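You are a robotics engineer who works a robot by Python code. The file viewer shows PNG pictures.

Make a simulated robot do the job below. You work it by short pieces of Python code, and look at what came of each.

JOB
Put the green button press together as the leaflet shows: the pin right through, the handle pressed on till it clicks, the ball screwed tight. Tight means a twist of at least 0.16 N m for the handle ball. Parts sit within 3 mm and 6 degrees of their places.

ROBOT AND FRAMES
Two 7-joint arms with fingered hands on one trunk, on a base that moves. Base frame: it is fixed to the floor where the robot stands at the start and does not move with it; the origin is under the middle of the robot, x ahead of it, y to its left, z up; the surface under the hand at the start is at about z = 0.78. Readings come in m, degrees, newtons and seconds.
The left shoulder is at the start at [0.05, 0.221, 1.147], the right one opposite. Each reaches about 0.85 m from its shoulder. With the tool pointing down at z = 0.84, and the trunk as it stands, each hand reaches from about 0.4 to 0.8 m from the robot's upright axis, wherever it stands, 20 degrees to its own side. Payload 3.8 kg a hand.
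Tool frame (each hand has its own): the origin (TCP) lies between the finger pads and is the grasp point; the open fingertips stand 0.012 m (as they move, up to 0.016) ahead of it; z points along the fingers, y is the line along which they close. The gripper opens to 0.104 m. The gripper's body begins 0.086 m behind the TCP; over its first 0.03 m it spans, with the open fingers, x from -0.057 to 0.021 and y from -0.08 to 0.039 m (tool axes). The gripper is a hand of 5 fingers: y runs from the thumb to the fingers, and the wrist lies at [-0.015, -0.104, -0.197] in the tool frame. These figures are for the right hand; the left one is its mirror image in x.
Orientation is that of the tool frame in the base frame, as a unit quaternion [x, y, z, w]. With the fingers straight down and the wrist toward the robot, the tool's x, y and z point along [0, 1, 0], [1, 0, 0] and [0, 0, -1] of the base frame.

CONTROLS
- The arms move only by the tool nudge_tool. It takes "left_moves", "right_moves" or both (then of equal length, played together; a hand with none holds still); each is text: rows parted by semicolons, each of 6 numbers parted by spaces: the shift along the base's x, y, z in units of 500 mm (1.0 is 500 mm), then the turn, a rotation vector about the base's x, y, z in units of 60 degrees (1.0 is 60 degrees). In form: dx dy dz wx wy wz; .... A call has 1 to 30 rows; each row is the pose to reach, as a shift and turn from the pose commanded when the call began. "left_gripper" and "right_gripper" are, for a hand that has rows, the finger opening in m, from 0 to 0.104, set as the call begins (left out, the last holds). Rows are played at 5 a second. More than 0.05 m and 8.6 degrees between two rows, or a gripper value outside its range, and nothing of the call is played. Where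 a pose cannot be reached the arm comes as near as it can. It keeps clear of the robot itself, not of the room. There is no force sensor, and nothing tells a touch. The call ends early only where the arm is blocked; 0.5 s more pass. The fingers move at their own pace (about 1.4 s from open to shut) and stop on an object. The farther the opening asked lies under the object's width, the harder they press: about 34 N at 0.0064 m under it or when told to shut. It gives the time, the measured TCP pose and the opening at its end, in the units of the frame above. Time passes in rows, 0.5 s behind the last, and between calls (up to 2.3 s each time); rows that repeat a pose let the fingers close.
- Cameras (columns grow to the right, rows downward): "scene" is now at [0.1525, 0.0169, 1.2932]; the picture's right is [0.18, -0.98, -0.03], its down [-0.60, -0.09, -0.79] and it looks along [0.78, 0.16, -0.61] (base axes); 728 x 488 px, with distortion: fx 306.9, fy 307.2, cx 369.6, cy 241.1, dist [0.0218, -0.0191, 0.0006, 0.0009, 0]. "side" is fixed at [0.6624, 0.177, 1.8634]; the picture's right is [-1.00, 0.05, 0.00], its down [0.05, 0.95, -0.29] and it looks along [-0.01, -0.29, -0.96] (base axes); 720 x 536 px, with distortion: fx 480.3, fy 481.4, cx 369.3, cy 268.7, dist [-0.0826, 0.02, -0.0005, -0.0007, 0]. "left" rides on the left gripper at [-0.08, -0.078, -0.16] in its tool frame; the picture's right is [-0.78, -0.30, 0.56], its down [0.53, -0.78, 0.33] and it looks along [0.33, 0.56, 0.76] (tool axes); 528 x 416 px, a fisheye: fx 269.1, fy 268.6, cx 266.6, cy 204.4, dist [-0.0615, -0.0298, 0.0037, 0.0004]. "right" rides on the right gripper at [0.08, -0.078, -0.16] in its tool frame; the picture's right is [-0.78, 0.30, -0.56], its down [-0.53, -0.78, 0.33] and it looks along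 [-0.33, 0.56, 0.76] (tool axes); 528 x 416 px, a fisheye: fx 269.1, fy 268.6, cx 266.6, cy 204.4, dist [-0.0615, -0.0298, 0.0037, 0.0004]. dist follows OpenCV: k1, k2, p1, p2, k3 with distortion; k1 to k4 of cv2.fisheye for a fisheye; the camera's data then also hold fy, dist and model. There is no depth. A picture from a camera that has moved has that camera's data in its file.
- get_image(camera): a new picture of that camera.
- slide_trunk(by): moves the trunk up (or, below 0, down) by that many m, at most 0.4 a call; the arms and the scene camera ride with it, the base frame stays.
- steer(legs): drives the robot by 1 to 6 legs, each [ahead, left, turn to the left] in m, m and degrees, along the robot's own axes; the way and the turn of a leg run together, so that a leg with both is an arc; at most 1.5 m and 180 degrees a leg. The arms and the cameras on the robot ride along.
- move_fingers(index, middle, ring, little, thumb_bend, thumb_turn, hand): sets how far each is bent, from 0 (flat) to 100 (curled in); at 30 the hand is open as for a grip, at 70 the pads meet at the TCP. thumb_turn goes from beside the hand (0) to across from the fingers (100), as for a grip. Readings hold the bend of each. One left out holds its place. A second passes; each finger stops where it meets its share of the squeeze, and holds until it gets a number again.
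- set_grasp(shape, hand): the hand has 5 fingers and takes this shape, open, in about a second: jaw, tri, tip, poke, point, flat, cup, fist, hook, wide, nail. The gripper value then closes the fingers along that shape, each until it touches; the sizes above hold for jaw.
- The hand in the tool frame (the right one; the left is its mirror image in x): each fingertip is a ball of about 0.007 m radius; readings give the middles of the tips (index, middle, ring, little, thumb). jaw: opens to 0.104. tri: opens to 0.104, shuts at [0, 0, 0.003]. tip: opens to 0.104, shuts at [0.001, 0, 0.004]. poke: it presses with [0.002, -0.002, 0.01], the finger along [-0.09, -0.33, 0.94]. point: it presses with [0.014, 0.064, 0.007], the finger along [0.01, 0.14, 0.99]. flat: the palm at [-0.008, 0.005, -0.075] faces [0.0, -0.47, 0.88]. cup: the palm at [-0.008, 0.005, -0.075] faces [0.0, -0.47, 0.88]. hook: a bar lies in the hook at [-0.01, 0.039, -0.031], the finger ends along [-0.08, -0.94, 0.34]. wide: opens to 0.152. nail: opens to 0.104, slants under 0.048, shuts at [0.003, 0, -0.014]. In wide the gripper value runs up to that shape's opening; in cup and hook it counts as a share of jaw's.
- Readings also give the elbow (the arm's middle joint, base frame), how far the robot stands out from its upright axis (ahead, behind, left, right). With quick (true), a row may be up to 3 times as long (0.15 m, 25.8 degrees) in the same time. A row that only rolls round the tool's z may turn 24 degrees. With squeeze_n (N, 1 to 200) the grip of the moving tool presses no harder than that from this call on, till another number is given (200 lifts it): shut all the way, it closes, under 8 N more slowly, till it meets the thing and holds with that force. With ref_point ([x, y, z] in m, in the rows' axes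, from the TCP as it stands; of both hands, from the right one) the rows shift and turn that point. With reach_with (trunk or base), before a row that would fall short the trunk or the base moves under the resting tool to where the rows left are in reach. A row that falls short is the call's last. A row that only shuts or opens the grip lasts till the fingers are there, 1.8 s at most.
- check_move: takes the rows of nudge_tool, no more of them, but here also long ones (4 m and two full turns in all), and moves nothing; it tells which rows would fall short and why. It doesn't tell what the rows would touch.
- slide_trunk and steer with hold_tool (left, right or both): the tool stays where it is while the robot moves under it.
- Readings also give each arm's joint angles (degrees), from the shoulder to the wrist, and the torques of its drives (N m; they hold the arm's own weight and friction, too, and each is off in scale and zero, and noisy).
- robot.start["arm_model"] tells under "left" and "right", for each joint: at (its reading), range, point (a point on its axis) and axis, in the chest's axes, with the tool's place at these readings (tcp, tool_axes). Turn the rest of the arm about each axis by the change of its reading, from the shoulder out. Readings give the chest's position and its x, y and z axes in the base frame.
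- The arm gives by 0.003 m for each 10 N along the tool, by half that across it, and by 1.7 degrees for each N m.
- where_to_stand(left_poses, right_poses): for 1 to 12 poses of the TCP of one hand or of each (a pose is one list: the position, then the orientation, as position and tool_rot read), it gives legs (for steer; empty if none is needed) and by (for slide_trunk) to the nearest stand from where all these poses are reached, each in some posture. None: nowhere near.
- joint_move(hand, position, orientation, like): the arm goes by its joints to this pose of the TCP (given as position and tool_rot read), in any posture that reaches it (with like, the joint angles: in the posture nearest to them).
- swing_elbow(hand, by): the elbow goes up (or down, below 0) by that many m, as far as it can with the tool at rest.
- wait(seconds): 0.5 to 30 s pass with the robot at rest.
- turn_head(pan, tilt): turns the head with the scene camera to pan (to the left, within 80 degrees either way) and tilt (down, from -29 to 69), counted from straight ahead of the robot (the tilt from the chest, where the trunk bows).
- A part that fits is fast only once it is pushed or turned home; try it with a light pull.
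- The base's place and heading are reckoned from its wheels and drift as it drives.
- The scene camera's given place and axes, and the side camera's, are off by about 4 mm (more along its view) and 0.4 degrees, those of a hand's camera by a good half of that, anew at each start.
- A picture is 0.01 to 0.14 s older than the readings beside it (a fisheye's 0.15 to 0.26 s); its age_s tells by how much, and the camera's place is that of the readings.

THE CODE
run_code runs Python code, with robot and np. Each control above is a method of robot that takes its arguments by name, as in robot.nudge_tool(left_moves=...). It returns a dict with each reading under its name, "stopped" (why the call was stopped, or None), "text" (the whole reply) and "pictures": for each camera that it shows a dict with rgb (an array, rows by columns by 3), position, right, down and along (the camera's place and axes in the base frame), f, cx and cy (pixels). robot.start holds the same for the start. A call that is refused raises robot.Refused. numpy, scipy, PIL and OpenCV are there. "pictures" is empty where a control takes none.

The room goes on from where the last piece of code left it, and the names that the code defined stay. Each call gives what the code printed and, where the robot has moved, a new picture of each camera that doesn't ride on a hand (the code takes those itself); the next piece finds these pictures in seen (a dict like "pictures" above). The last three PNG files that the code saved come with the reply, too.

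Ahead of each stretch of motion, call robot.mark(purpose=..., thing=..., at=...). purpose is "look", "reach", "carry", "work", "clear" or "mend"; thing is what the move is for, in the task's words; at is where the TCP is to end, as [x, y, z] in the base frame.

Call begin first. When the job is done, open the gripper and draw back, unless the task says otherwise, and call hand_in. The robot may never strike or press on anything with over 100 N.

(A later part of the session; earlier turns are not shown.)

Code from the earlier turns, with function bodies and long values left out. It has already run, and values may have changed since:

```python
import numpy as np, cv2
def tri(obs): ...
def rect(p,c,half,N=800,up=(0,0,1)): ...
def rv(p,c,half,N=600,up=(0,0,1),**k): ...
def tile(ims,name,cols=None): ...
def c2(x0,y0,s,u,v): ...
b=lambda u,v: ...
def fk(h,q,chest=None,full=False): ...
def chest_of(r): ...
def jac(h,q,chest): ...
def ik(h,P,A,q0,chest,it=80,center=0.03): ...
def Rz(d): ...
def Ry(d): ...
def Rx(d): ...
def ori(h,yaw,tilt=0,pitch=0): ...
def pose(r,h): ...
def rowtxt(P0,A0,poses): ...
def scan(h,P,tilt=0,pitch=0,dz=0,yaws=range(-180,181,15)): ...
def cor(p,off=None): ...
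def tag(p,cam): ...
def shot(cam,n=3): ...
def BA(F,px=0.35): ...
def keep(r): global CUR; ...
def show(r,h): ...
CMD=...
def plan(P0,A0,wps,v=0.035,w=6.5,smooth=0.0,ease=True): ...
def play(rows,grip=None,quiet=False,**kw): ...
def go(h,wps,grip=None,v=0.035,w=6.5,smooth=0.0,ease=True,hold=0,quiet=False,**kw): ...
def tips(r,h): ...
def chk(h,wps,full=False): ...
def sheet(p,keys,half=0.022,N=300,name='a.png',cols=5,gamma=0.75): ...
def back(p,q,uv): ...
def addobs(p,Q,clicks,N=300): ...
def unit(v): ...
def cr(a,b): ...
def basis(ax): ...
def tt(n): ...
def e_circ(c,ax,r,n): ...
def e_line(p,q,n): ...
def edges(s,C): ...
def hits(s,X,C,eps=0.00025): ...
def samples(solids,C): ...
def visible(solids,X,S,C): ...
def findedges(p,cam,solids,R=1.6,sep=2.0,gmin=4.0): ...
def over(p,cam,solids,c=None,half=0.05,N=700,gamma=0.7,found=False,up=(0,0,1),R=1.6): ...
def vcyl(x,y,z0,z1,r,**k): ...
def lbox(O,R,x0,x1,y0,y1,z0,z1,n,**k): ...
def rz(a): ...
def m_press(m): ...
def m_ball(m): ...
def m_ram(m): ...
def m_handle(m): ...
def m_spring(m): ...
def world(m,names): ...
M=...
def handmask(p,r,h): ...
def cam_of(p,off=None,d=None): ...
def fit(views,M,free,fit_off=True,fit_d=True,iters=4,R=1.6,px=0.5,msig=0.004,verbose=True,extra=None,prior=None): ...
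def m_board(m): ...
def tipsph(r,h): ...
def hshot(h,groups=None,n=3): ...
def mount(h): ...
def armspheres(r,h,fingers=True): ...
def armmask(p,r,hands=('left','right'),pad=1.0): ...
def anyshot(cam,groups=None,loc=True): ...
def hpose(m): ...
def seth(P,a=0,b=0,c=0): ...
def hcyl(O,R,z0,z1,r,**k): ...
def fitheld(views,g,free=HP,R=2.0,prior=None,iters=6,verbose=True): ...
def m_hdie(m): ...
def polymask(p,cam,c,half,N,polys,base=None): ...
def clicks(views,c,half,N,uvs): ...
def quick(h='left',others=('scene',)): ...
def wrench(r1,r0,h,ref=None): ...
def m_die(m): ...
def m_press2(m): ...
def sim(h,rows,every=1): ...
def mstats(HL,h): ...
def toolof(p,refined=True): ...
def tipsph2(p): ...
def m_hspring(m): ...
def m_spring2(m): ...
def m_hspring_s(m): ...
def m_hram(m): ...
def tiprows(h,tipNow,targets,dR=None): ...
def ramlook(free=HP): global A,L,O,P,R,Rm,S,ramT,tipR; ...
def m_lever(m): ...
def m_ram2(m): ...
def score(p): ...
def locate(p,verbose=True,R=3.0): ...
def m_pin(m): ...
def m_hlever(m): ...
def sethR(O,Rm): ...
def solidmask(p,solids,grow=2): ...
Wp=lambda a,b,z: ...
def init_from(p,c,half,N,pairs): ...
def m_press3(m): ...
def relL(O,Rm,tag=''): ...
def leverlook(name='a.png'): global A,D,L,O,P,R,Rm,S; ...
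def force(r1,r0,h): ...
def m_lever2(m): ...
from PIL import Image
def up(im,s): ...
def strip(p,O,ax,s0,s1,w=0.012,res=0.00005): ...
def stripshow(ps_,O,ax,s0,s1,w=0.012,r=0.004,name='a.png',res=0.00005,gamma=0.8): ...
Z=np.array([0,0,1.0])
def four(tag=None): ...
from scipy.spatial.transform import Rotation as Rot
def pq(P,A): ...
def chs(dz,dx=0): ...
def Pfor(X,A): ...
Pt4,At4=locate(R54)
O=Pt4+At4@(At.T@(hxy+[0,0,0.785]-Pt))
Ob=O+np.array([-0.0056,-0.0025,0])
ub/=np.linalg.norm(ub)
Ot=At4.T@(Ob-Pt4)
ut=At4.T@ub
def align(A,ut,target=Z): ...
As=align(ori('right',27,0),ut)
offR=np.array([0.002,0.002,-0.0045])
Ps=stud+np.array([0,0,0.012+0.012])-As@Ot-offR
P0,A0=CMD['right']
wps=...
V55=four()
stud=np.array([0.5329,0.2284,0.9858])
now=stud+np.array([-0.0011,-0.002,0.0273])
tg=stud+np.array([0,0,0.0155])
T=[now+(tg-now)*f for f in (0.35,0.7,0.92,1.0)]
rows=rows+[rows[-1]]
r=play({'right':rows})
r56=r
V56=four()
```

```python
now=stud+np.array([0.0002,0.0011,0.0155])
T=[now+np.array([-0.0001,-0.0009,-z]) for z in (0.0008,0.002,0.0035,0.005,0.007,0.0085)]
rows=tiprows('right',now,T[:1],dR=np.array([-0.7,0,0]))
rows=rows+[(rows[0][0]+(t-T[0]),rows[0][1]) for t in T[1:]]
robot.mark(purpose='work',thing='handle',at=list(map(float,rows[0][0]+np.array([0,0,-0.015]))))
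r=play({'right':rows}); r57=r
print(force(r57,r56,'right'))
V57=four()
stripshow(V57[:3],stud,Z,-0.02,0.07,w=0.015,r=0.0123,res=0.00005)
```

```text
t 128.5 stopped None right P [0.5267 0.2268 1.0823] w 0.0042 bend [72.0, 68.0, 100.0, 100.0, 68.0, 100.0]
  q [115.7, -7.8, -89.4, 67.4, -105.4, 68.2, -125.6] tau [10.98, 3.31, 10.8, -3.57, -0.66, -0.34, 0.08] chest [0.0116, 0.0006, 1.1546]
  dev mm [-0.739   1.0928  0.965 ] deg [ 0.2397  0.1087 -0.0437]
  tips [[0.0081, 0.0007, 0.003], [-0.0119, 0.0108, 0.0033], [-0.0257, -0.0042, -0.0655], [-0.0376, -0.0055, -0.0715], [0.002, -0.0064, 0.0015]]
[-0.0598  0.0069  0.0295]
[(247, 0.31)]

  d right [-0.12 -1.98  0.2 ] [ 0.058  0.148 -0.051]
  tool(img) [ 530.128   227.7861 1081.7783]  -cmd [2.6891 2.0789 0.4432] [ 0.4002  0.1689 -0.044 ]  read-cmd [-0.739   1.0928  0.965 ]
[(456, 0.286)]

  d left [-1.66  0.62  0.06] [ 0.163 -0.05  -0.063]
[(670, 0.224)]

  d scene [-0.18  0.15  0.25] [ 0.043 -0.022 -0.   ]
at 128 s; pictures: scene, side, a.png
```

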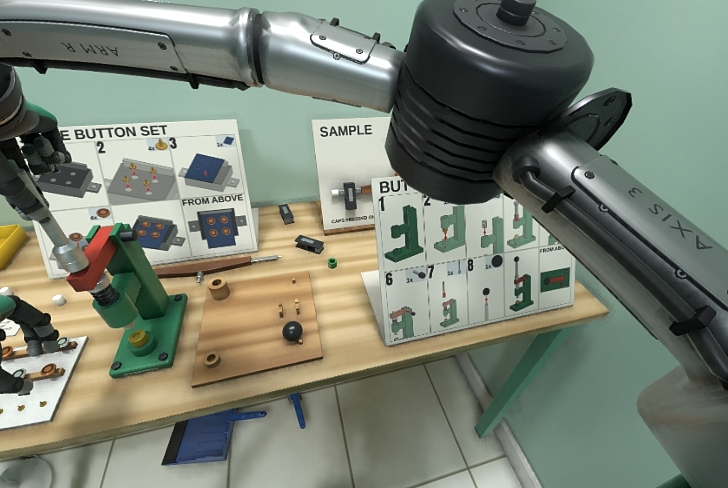

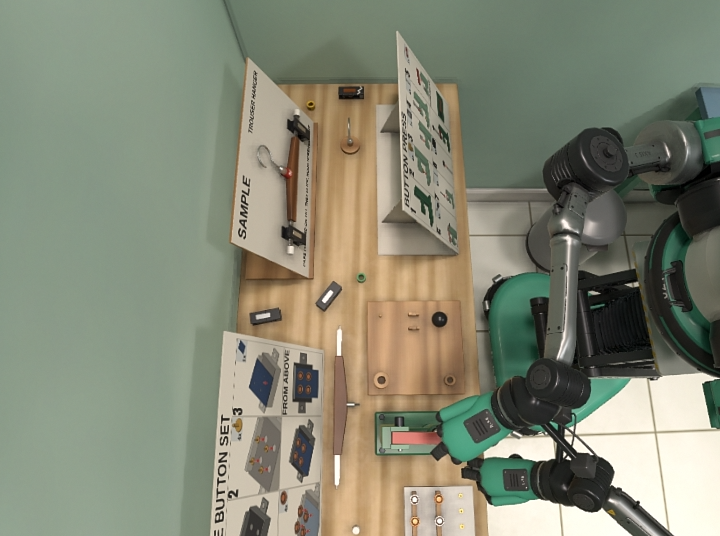

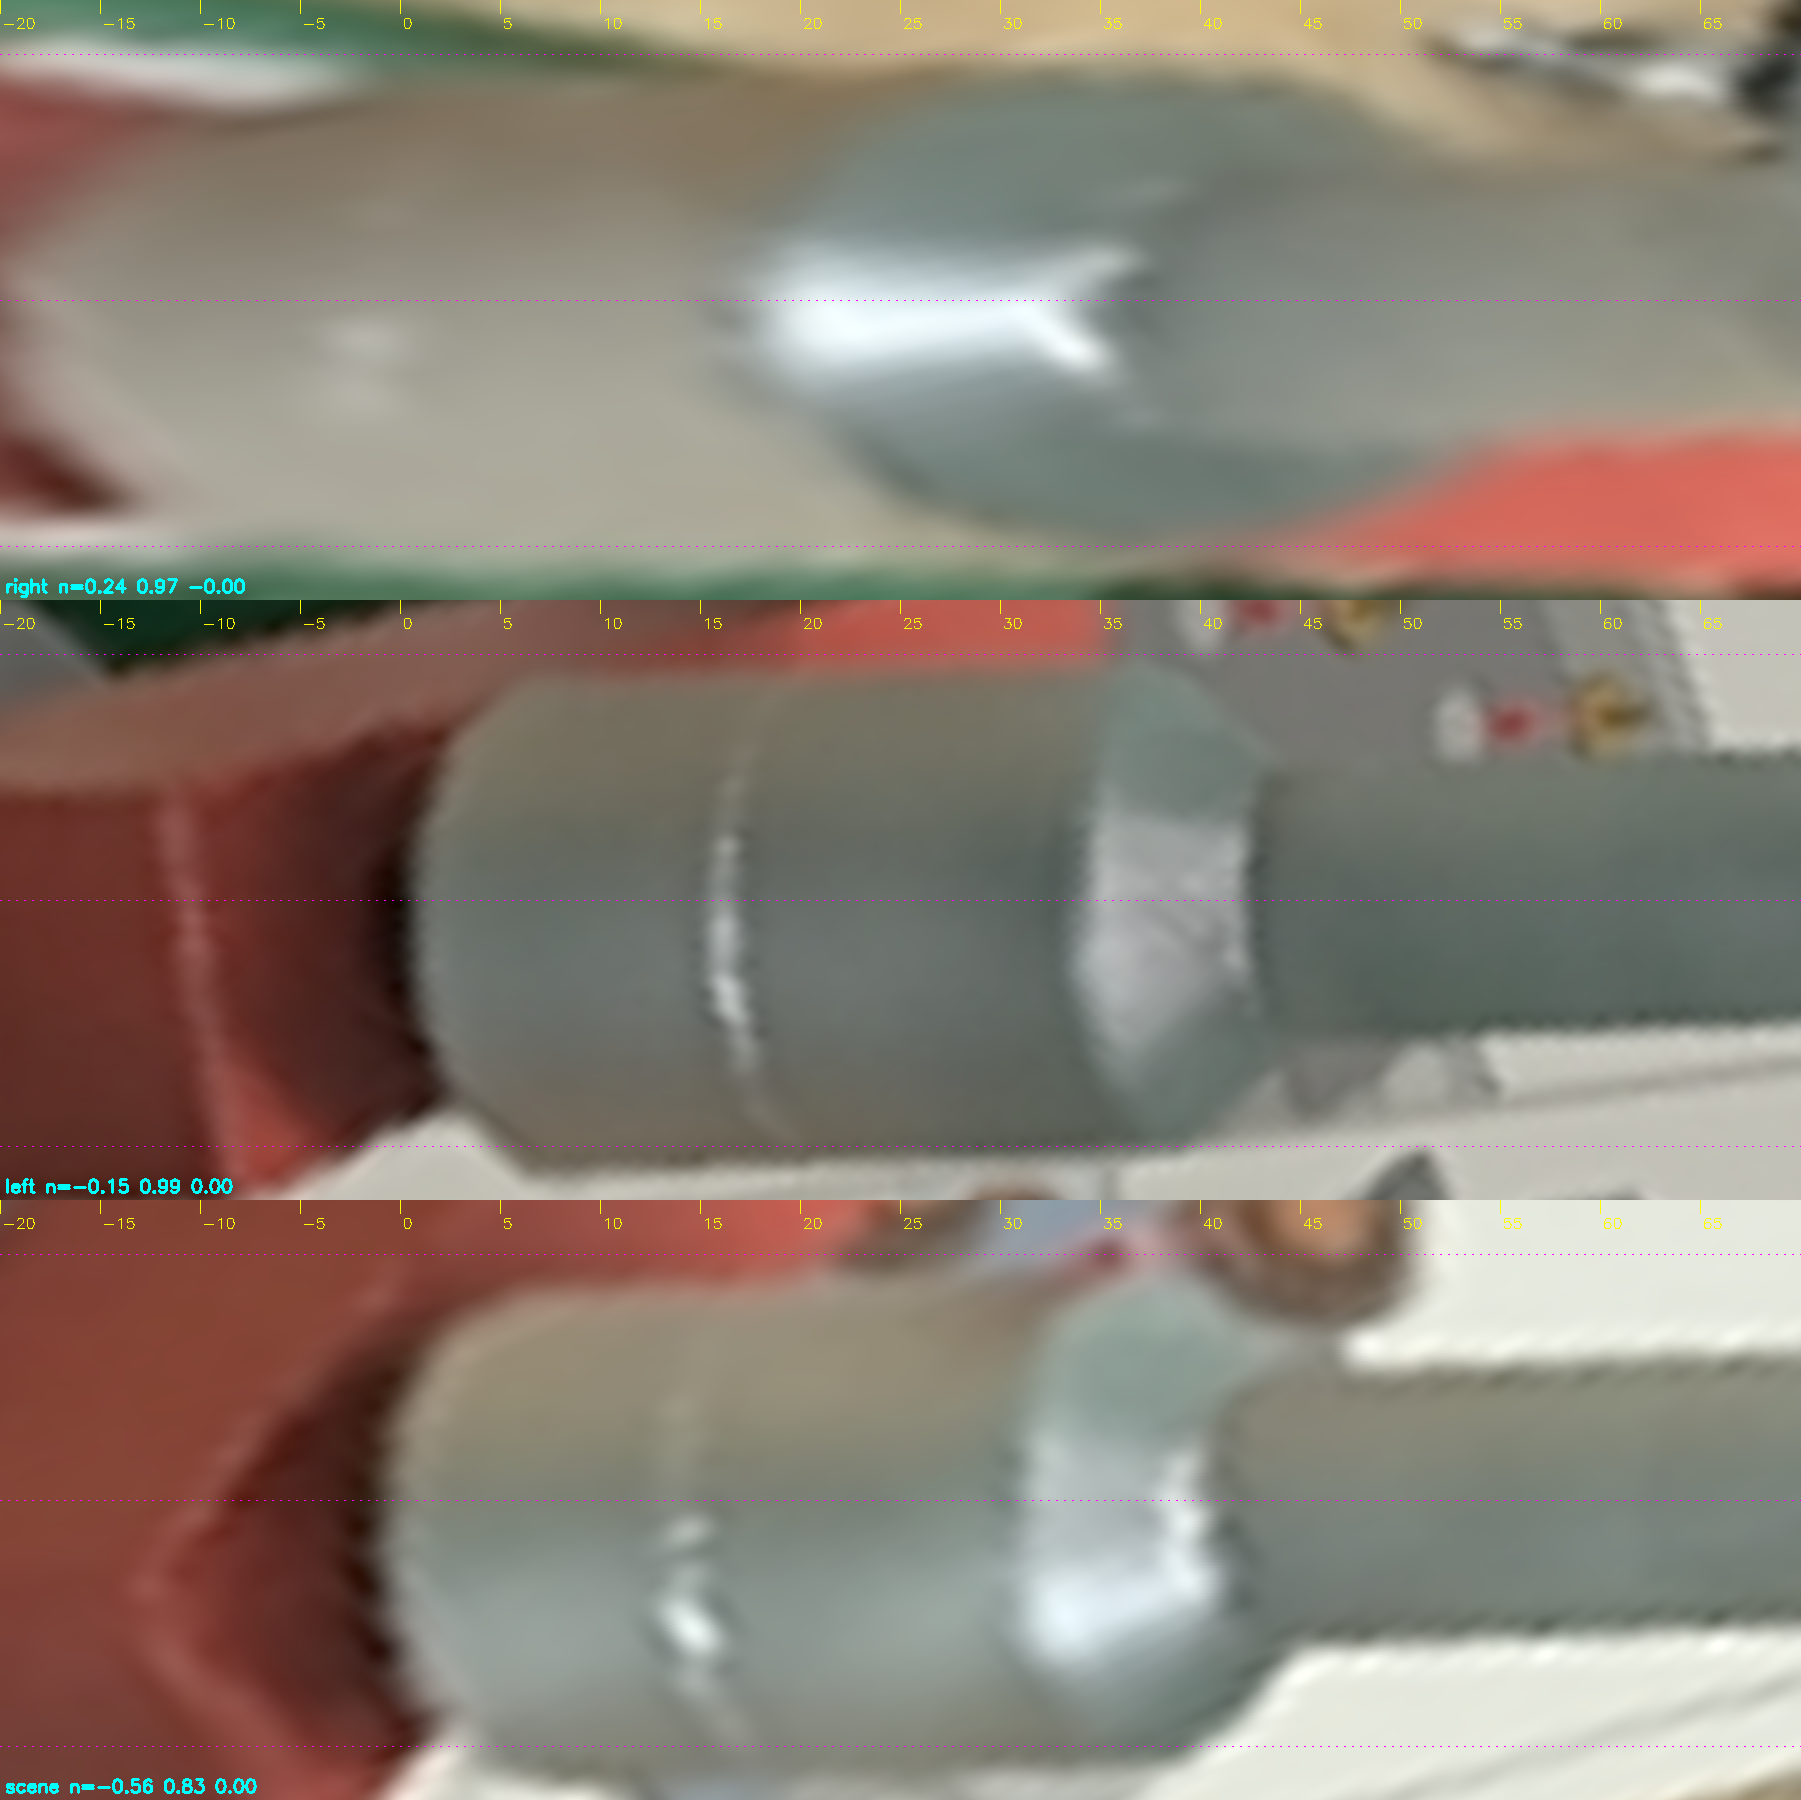

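```python
ims=[]
for V in (V55,V56,V57):
    p=V[0]; Pt_,At_=toolof(p)
    ims.append(rv(cam_of(p),Pt_,0.04,N=600,gamma=0.6))
for V in (V55,V56,V57):
    p=V[2]; Pt_,At_=toolof(V[0])
    ims.append(rv(cam_of(p),Pt_,0.05,N=600,gamma=0.6))
tile(ims,'a.png',3)
```

```text
at 128 s; pictures: a.png
```

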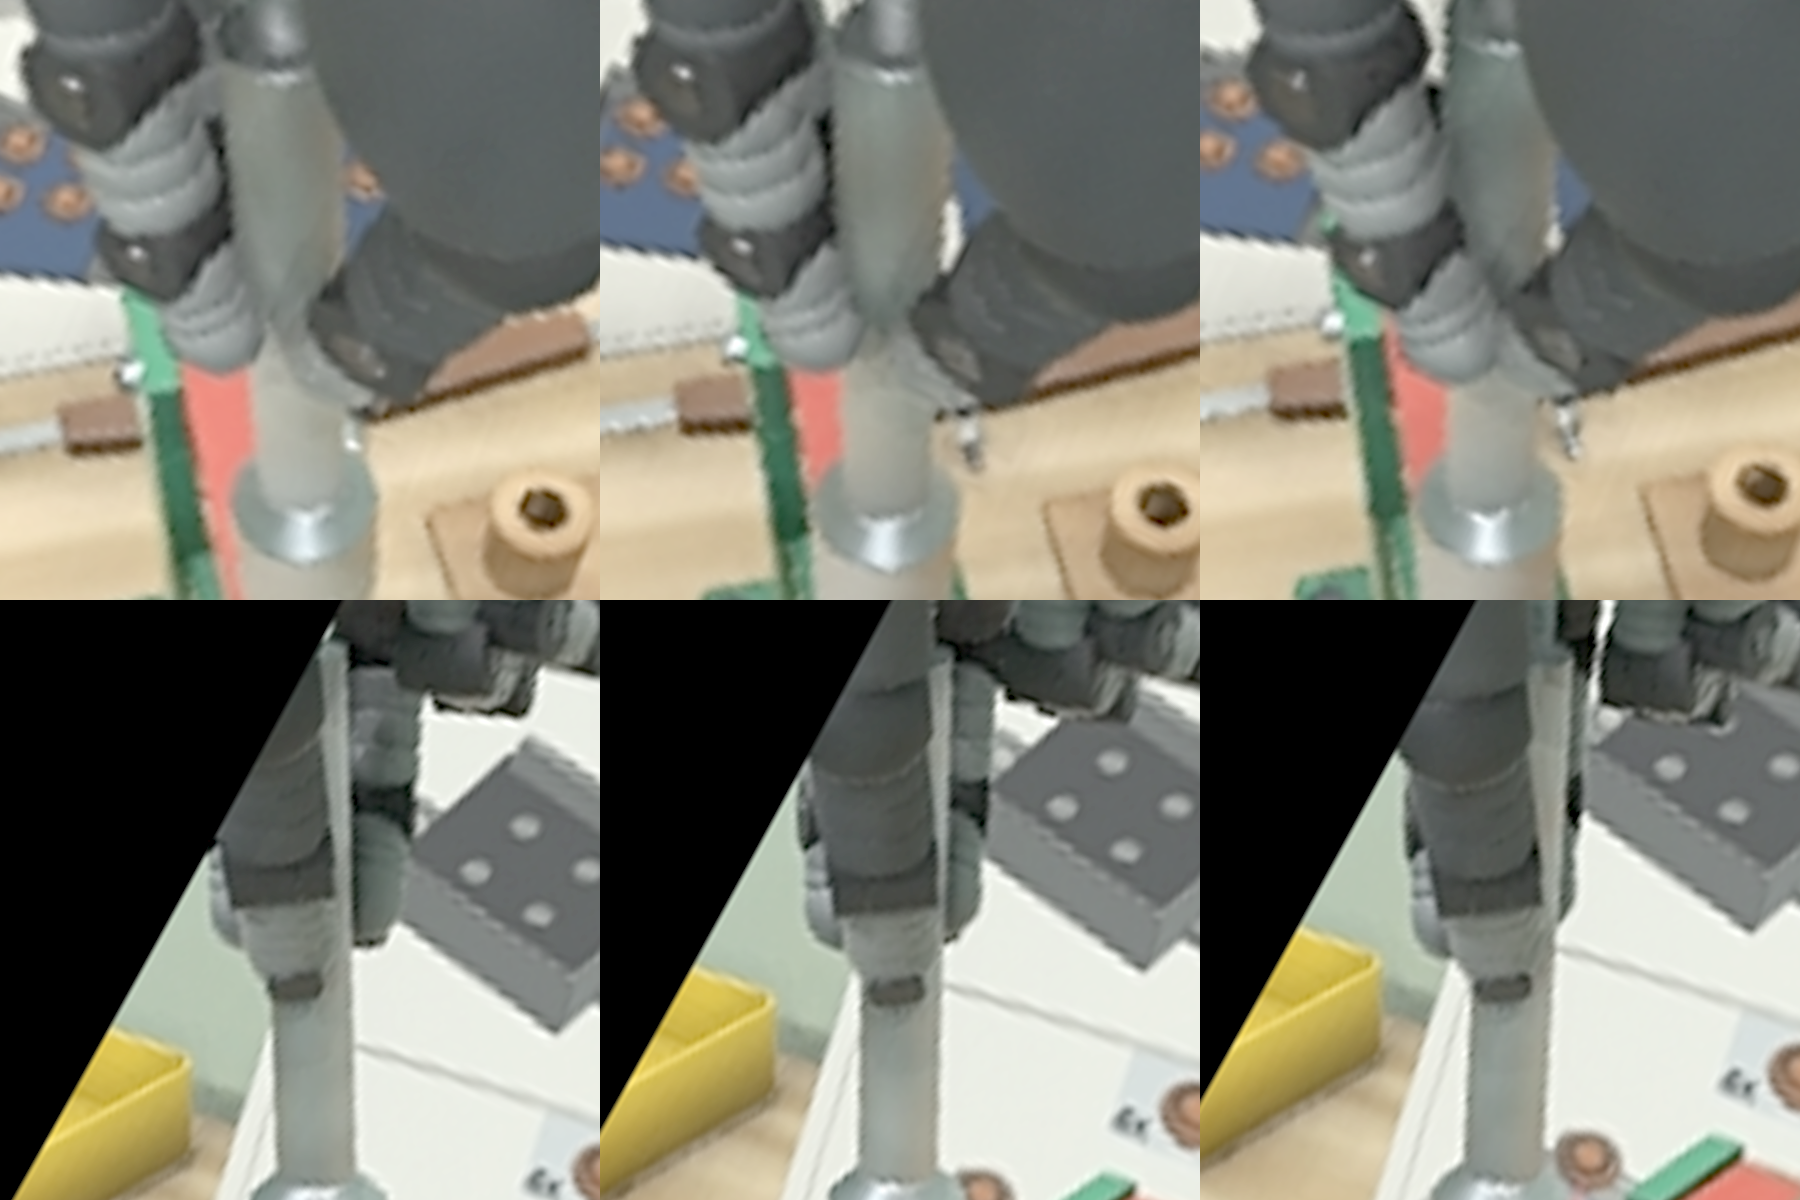

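```python
P0,A0=CMD['right']
rows=[(P0+np.array([0,y,-z]),A0) for y,z in ((0.0004,0.002),(0.0008,0.0045),(0.001,0.007),(0.001,0.009))]
r=play({'right':rows},squeeze_n=12); r58=r
print(force(r58,r56,'right'))
V58=four()
stripshow(V58[:3],stud,Z,-0.025,0.065,w=0.015,r=0.0123,res=0.00005)
Pt_,At_=toolof(V58[0])
tile([rv(cam_of(V58[0]),Pt_,0.04,N=600,gamma=0.6),rv(cam_of(V58[2]),Pt_,0.05,N=600,gamma=0.6)],'b.png')
```

```text
t 129.6 stopped None right P [0.5264 0.226  1.0775] w 0.0023 bend [71.0, 67.0, 100.0, 100.0, 69.0, 99.0]
  q [115.4, -7.8, -90.1, 68.0, -106.1, 67.9, -125.1] tau [9.3, 2.35, 8.88, -1.35, -0.11, -0.36, 0.08] chest [0.0096, 0.0001, 1.1541]
  dev mm [-1.039  -0.7072  5.165 ] deg [-0.0993 -0.2258  0.0359]
  tips [[0.0094, 0.0026, 0.0038], [-0.0101, 0.0113, 0.0037], [-0.0257, -0.0042, -0.0655], [-0.0376, -0.0055, -0.0715], [0.0059, -0.0049, 0.0012]]
[ 0.9632 -1.3753  4.3426]
[(247, 0.312)]

  d right [ 0.21 -1.97  1.2 ] [ 0.061  0.174 -0.087]
  tool(img) [ 529.8445  227.7917 1075.3093]  -cmd [2.4055 1.0845 2.9743] [-0.0453 -0.1344 -0.0298]  read-cmd [-1.039  -0.7072  5.165 ]
[(450, 0.246)]

  d left [-1.73  0.55  0.3 ] [ 0.14  -0.068 -0.069]
[(622, 0.237)]

  d scene [-0.14 -0.04  0.16] [ 0.057 -0.043 -0.003]
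at 130 s; pictures: scene, side, a.png, b.png
```

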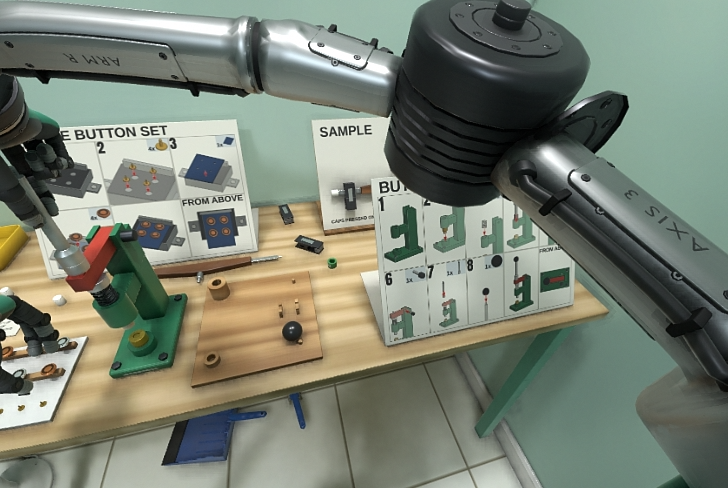

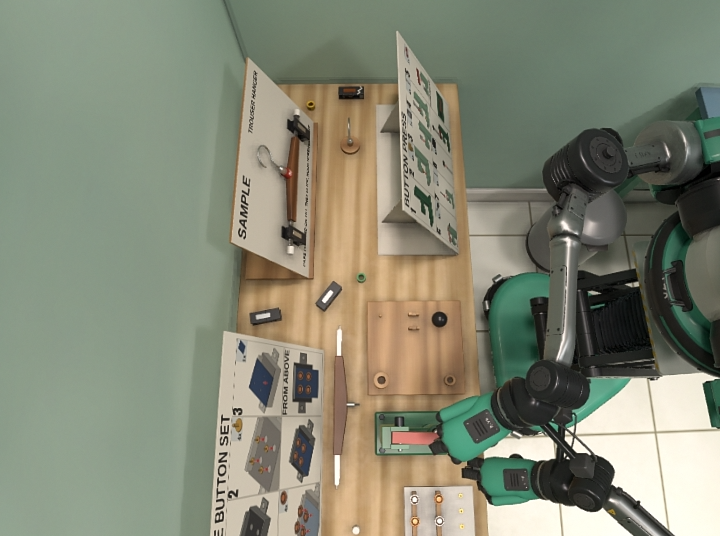

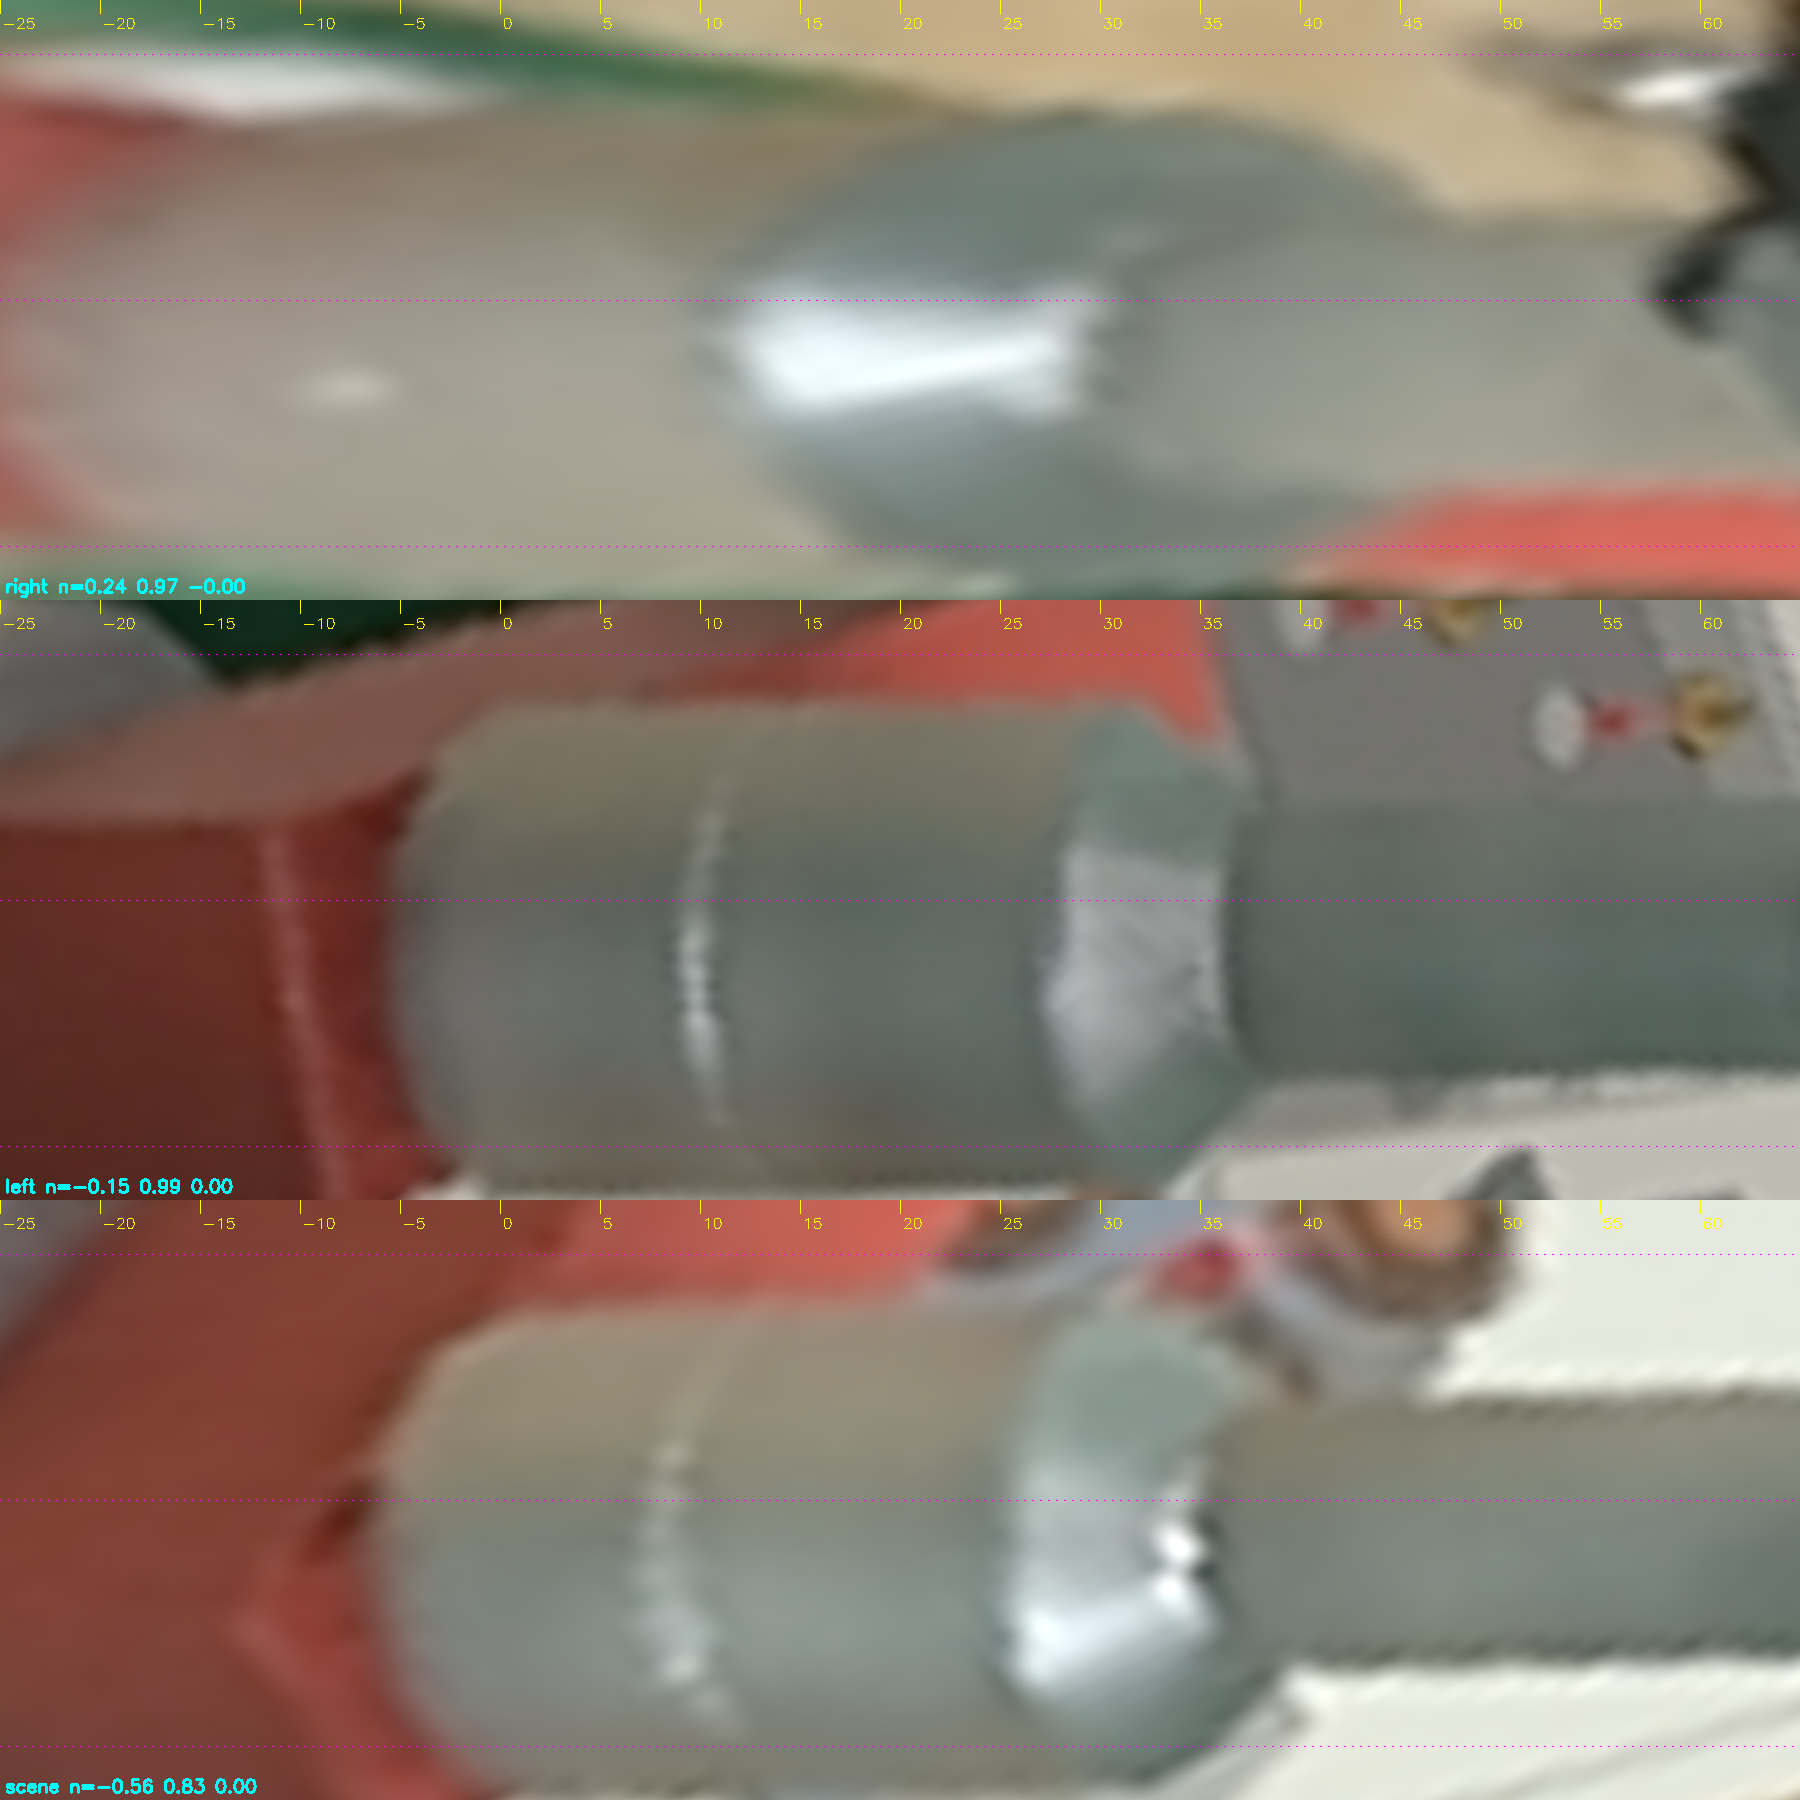

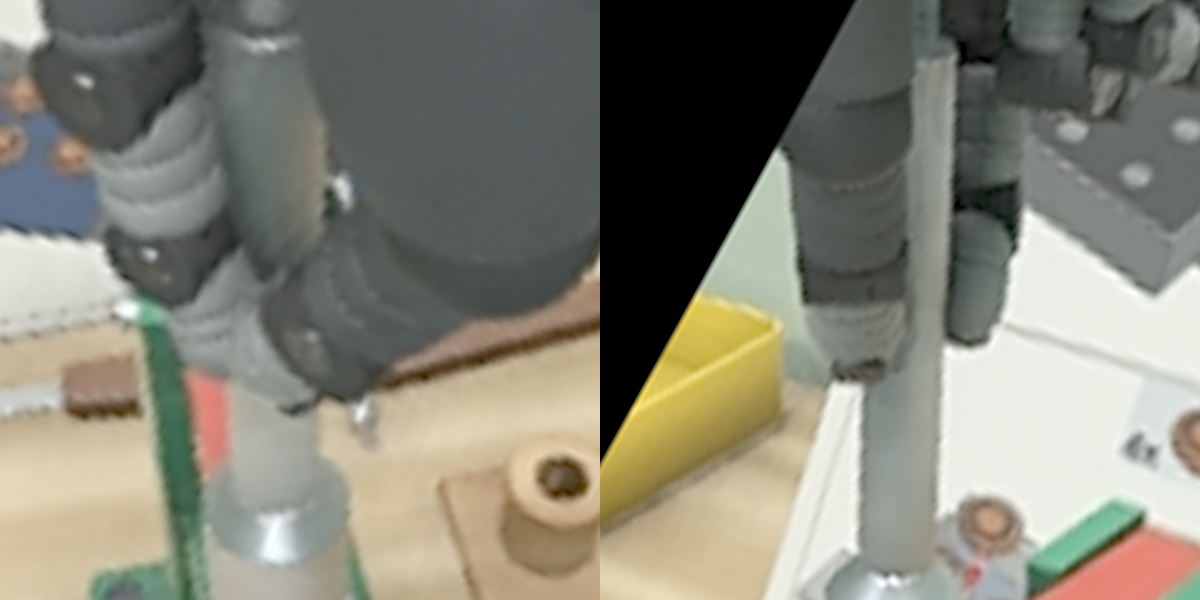

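```python
P0,A0=CMD['right']
robot.mark(purpose='work',thing='handle',at=list(map(float,P0+np.array([0,-0.001,-0.02]))))
rows=[(P0+np.array([0,y,-z]),A0) for y,z in ((0,-0.002),(0,-0.002),(0,0.0),(-0.0003,0.004),(-0.0006,0.008),(-0.001,0.0115),(-0.001,0.013))]
r=play({'right':rows},{'right':0.03}); r59=r
print(force(r59,r56,'right'))
V59=four()
stripshow(V59[:3],stud,Z,-0.025,0.15,w=0.02,r=0.0123,res=0.0001)
Pt_,At_=toolof(V59[0])
tile([rv(cam_of(V59[0]),Pt_+[0,0,0.03],0.05,N=800,gamma=0.6),rv(cam_of(V59[2]),Pt_+[0,0,0.03],0.06,N=800,gamma=0.6)],'b.png')
```

```text
t 131.4 stopped None right P [0.5262 0.2271 1.0599] w 0.0297 bend [58.0, 59.0, 95.0, 96.0, 59.0, 100.0]
  q [114.1, -7.4, -91.2, 69.1, -107.1, 66.7, -123.7] tau [9.69, 2.61, 9.03, -3.05, -0.52, -0.37, 0.02] chest [0.0099, 0.0005, 1.154]
  dev mm [-1.239   1.3928  0.565 ] deg [ 0.0265 -0.0287 -0.1137]
  tips [[0.0087, 0.0221, 0.0039], [-0.0084, 0.0213, 0.0041], [-0.025, -0.0072, -0.0549], [-0.0363, -0.0085, -0.062], [0.0006, -0.0236, 0.003]]
[-1.1519 -1.305   3.8077]
[(252, 0.303)]

  d right [-0.76 -1.91  0.39] [-0.003  0.157 -0.078]
  tool(img) [ 529.4419  227.0332 1058.6122]  -cmd [ 2.003   1.326  -0.7229] [ 0.1296  0.0081 -0.1579]  read-cmd [-1.239   1.3928  0.565 ]
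[(441, 0.246)]

  d left [-1.61  0.75 -0.04] [ 0.141 -0.048 -0.054]
[(603, 0.243)]

  d scene [-0.22  0.01  0.05] [ 0.055 -0.041 -0.007]
at 132 s; pictures: scene, side, a.png, b.png
```

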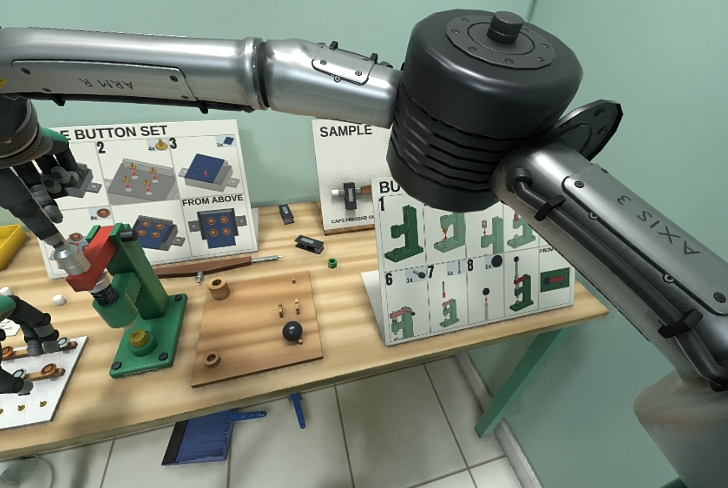

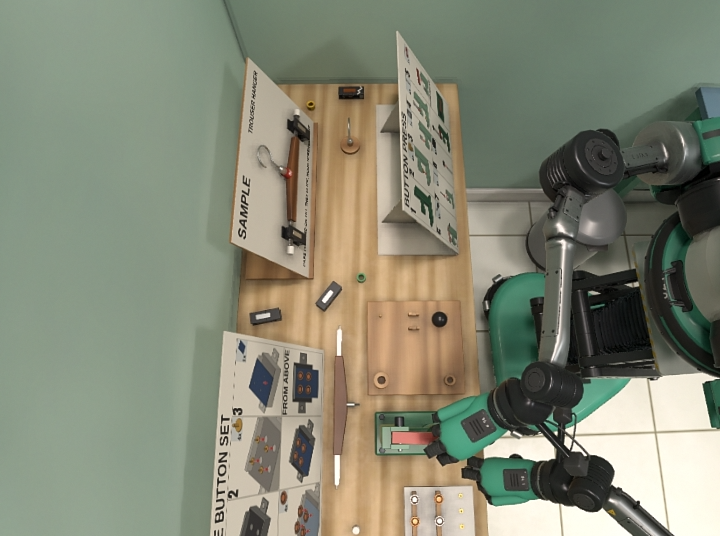

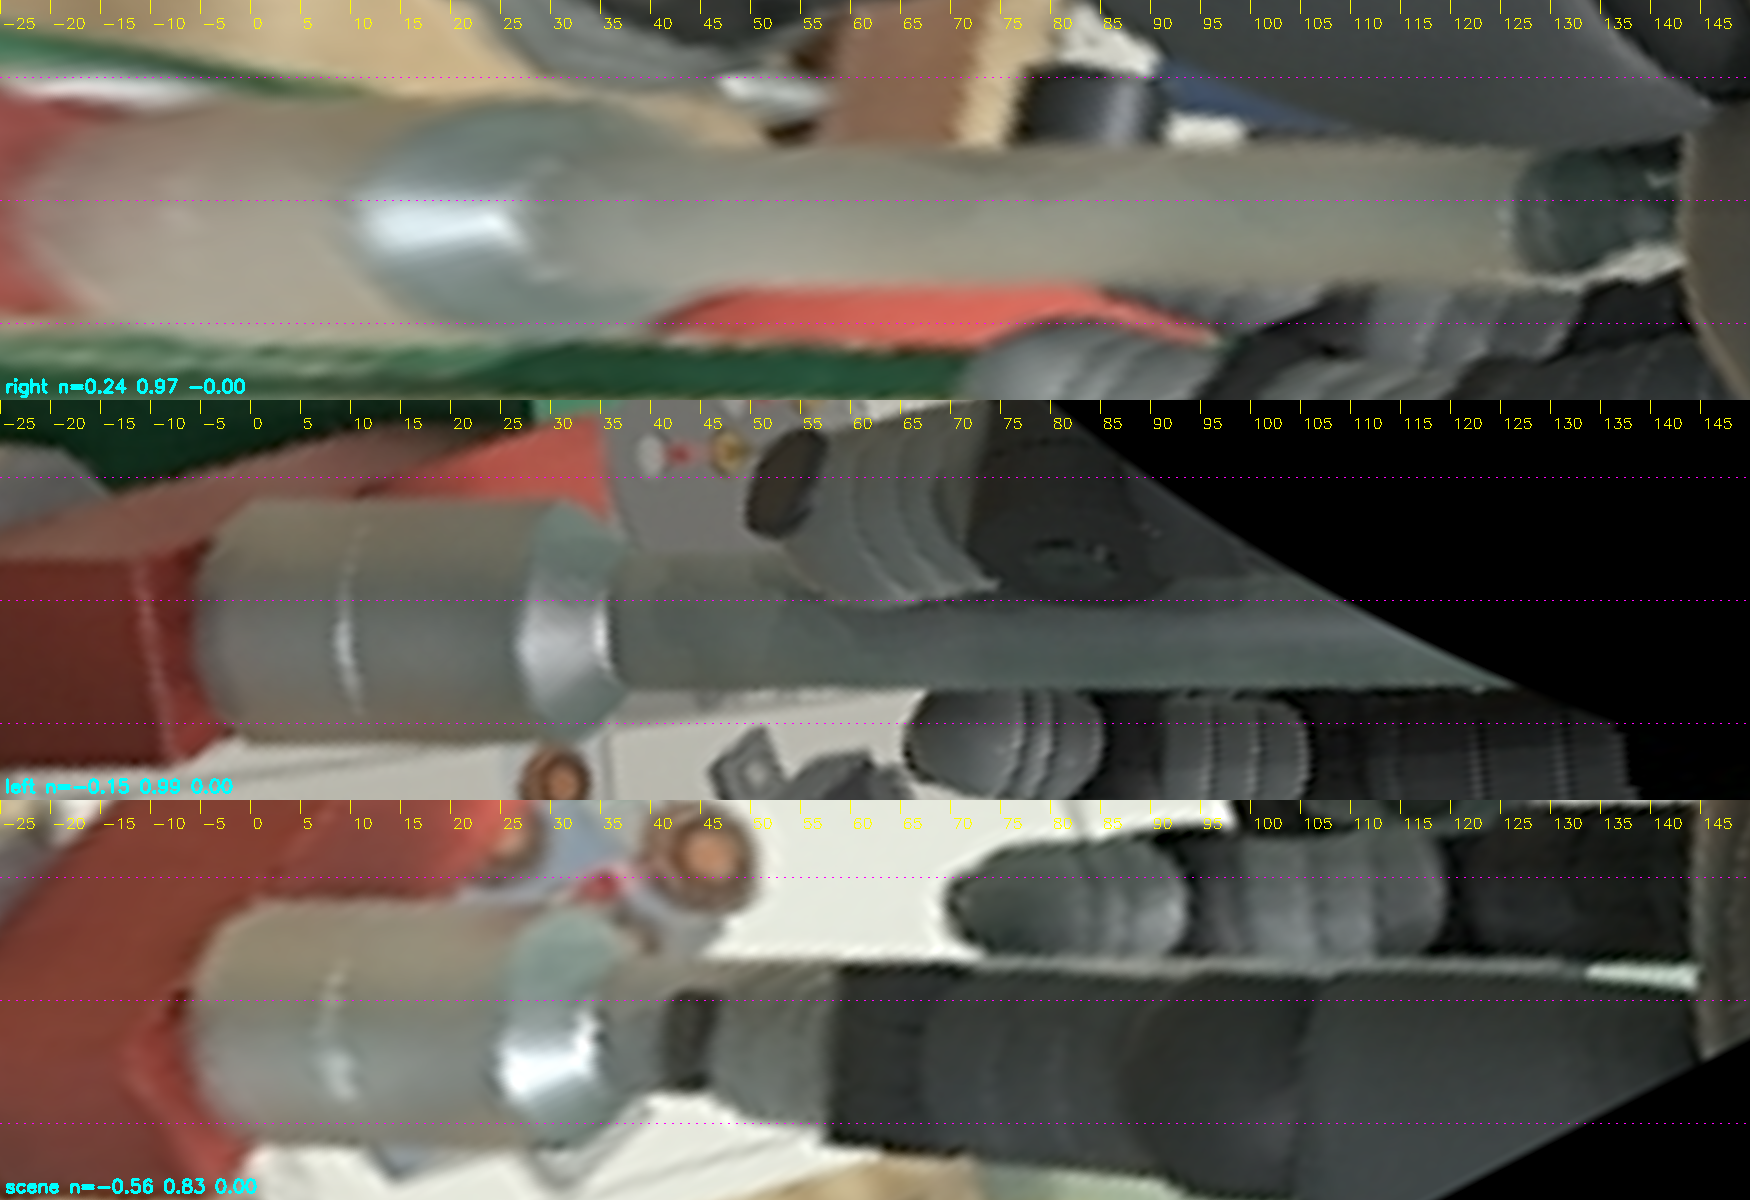

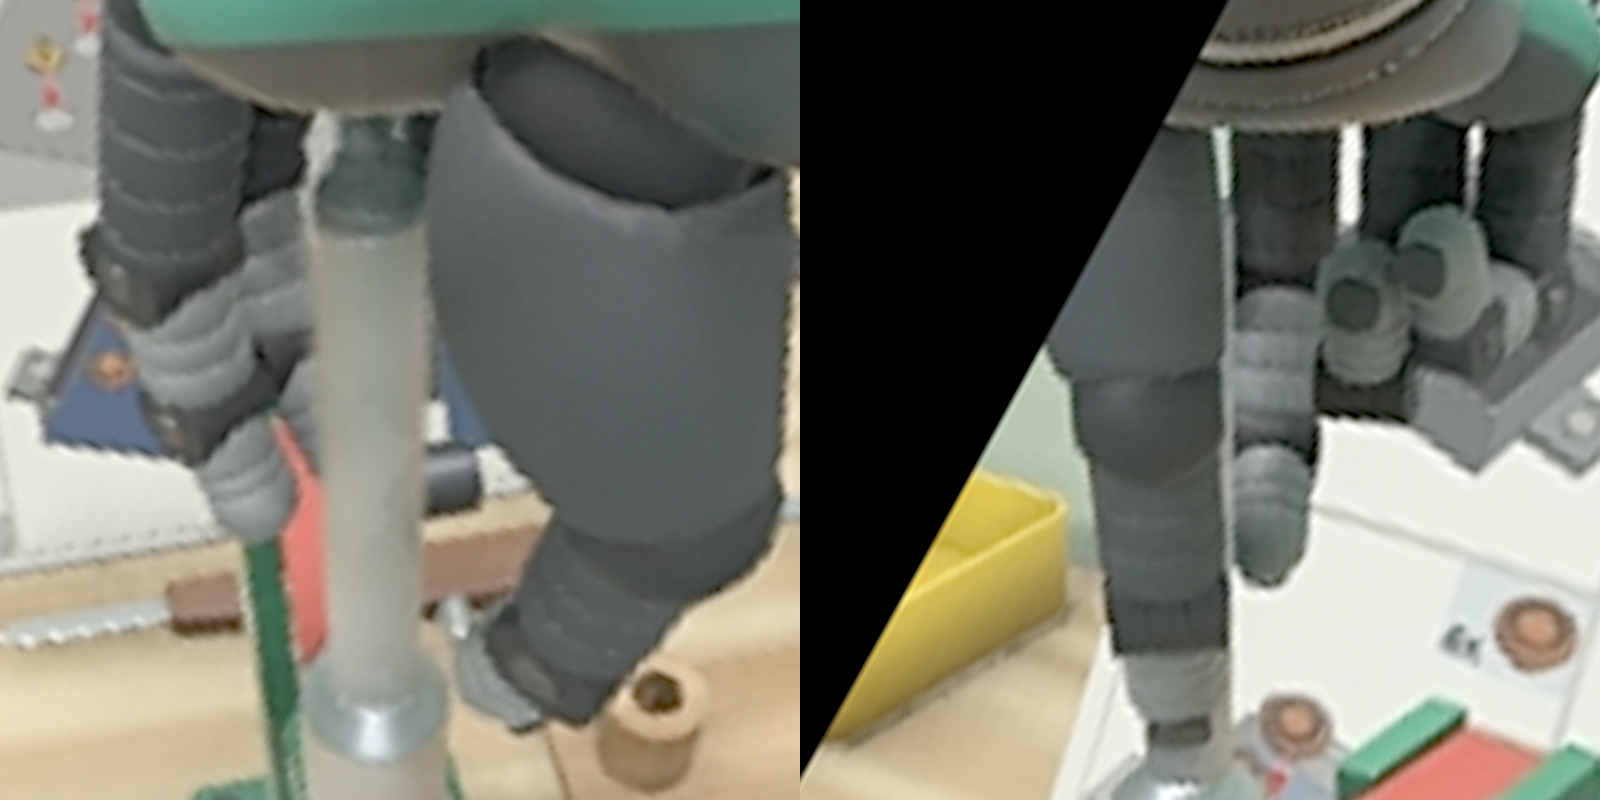

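```python
P0,A0=CMD['right']; Ppalm=P0.copy()
rows=[(P0+np.array([0,0,-z]),A0) for z in (0.002,0.005,0.008,0.011,0.013)]
r=play({'right':rows}); r60=r
print(force(r60,r59,'right'))
V60=four()
stripshow([V59[1],V60[1],V59[2],V60[2]],stud,Z,-0.045,0.045,w=0.012,r=0.0123,res=0.00005)
Pt_,At_=toolof(V60[0])
tile([rv(cam_of(V60[0]),Pt_+[0,0,0.03],0.05,N=800,gamma=0.6),rv(cam_of(V60[2]),stud+[0.02,0,-0.02],0.09,N=800,gamma=0.8)],'b.png')
```

```text
t 133.8 stopped None right P [0.5272 0.2261 1.049 ] w 0.0297 bend [58.0, 59.0, 95.0, 96.0, 59.0, 100.0]
  q [113.2, -7.2, -92.2, 70.0, -108.1, 65.8, -122.6] tau [9.63, 2.52, 9.09, -2.65, -0.35, -0.17, 0.04] chest [0.0097, 0.0004, 1.154]
  dev mm [-0.239   0.3928  2.665 ] deg [ 0.0265 -0.0287 -0.1137]
  tips [[0.0087, 0.0221, 0.0039], [-0.0084, 0.0213, 0.0041], [-0.025, -0.0072, -0.0549], [-0.0363, -0.0085, -0.062], [0.0006, -0.0236, 0.003]]
[ 1.2852  0.9081 -0.2056]
[(246, 0.265)]

  d right [-1.08 -1.85  2.34] [-0.014  0.115 -0.135]
  tool(img) [ 529.8947  226.7007 1046.4011]  -cmd [2.4557 0.9935 0.0661] [ 0.0958  0.0668 -0.0317]  read-cmd [-0.239   0.3928  2.665 ]
[(446, 0.262)]

  d left [-1.57  0.71  0.14] [ 0.134 -0.06  -0.056]
[(613, 0.232)]

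  d scene [-0.25  0.04  0.01] [ 0.054 -0.05  -0.005]
Traceback (most recent call last):
  File "code107", line 7, in <module>
    stripshow([V59[1],V60[1],V59[2],V60[2]],stud,Z,-0.045,0.045,w=0.012,r=0.0123,res=0.00005)
    ~~~~~~~~~^^^^^^^^^^^^^^^^^^^^^^^^^^^^^^^^^^^^^^^^^^^^^^^^^^^^^^^^^^^^^^^^^^^^^^^^^^^^^^^^
  File "code82", line 17, in stripshow
    j=int(round((t+w)/res)); im[j,::8]=(255,0,255); im[j,1::8]=(255,0,255)
                             ~~^^^^^^^
IndexError: index 486 is out of bounds for axis 0 with size 480
at 134 s; pictures: scene, side
```

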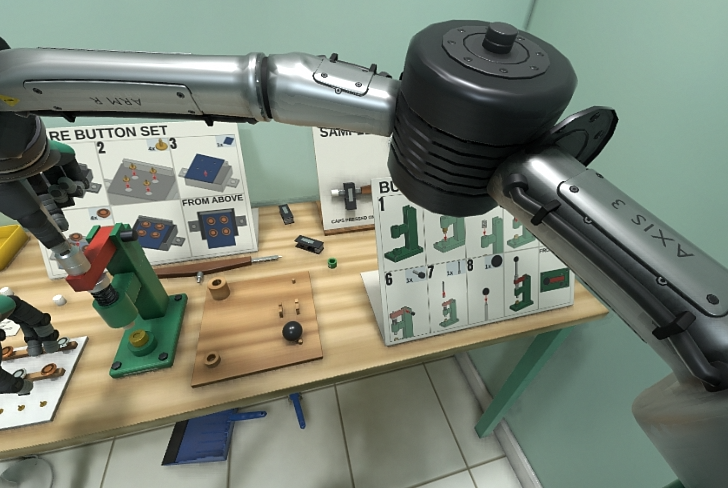

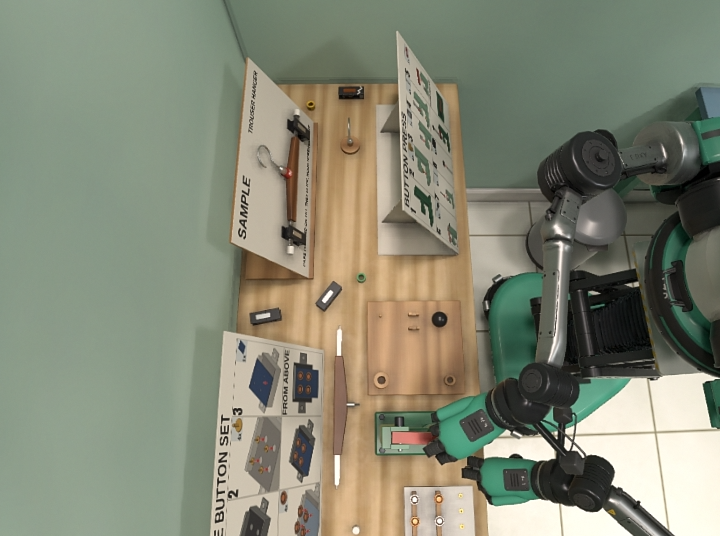

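```python
stripshow([V59[1],V60[1],V60[0],V60[2]],stud,Z,-0.03,0.15,w=0.02,r=0.0123,res=0.0001)
Pt_,At_=toolof(V60[0])
tile([rv(cam_of(V60[0]),Pt_+[0,0,0.03],0.05,N=800,gamma=0.6),rv(cam_of(V60[2]),stud+[0.02,0,-0.02],0.09,N=800,gamma=0.8)],'b.png')
```

```text
at 134 s; pictures: a.png, b.png
```

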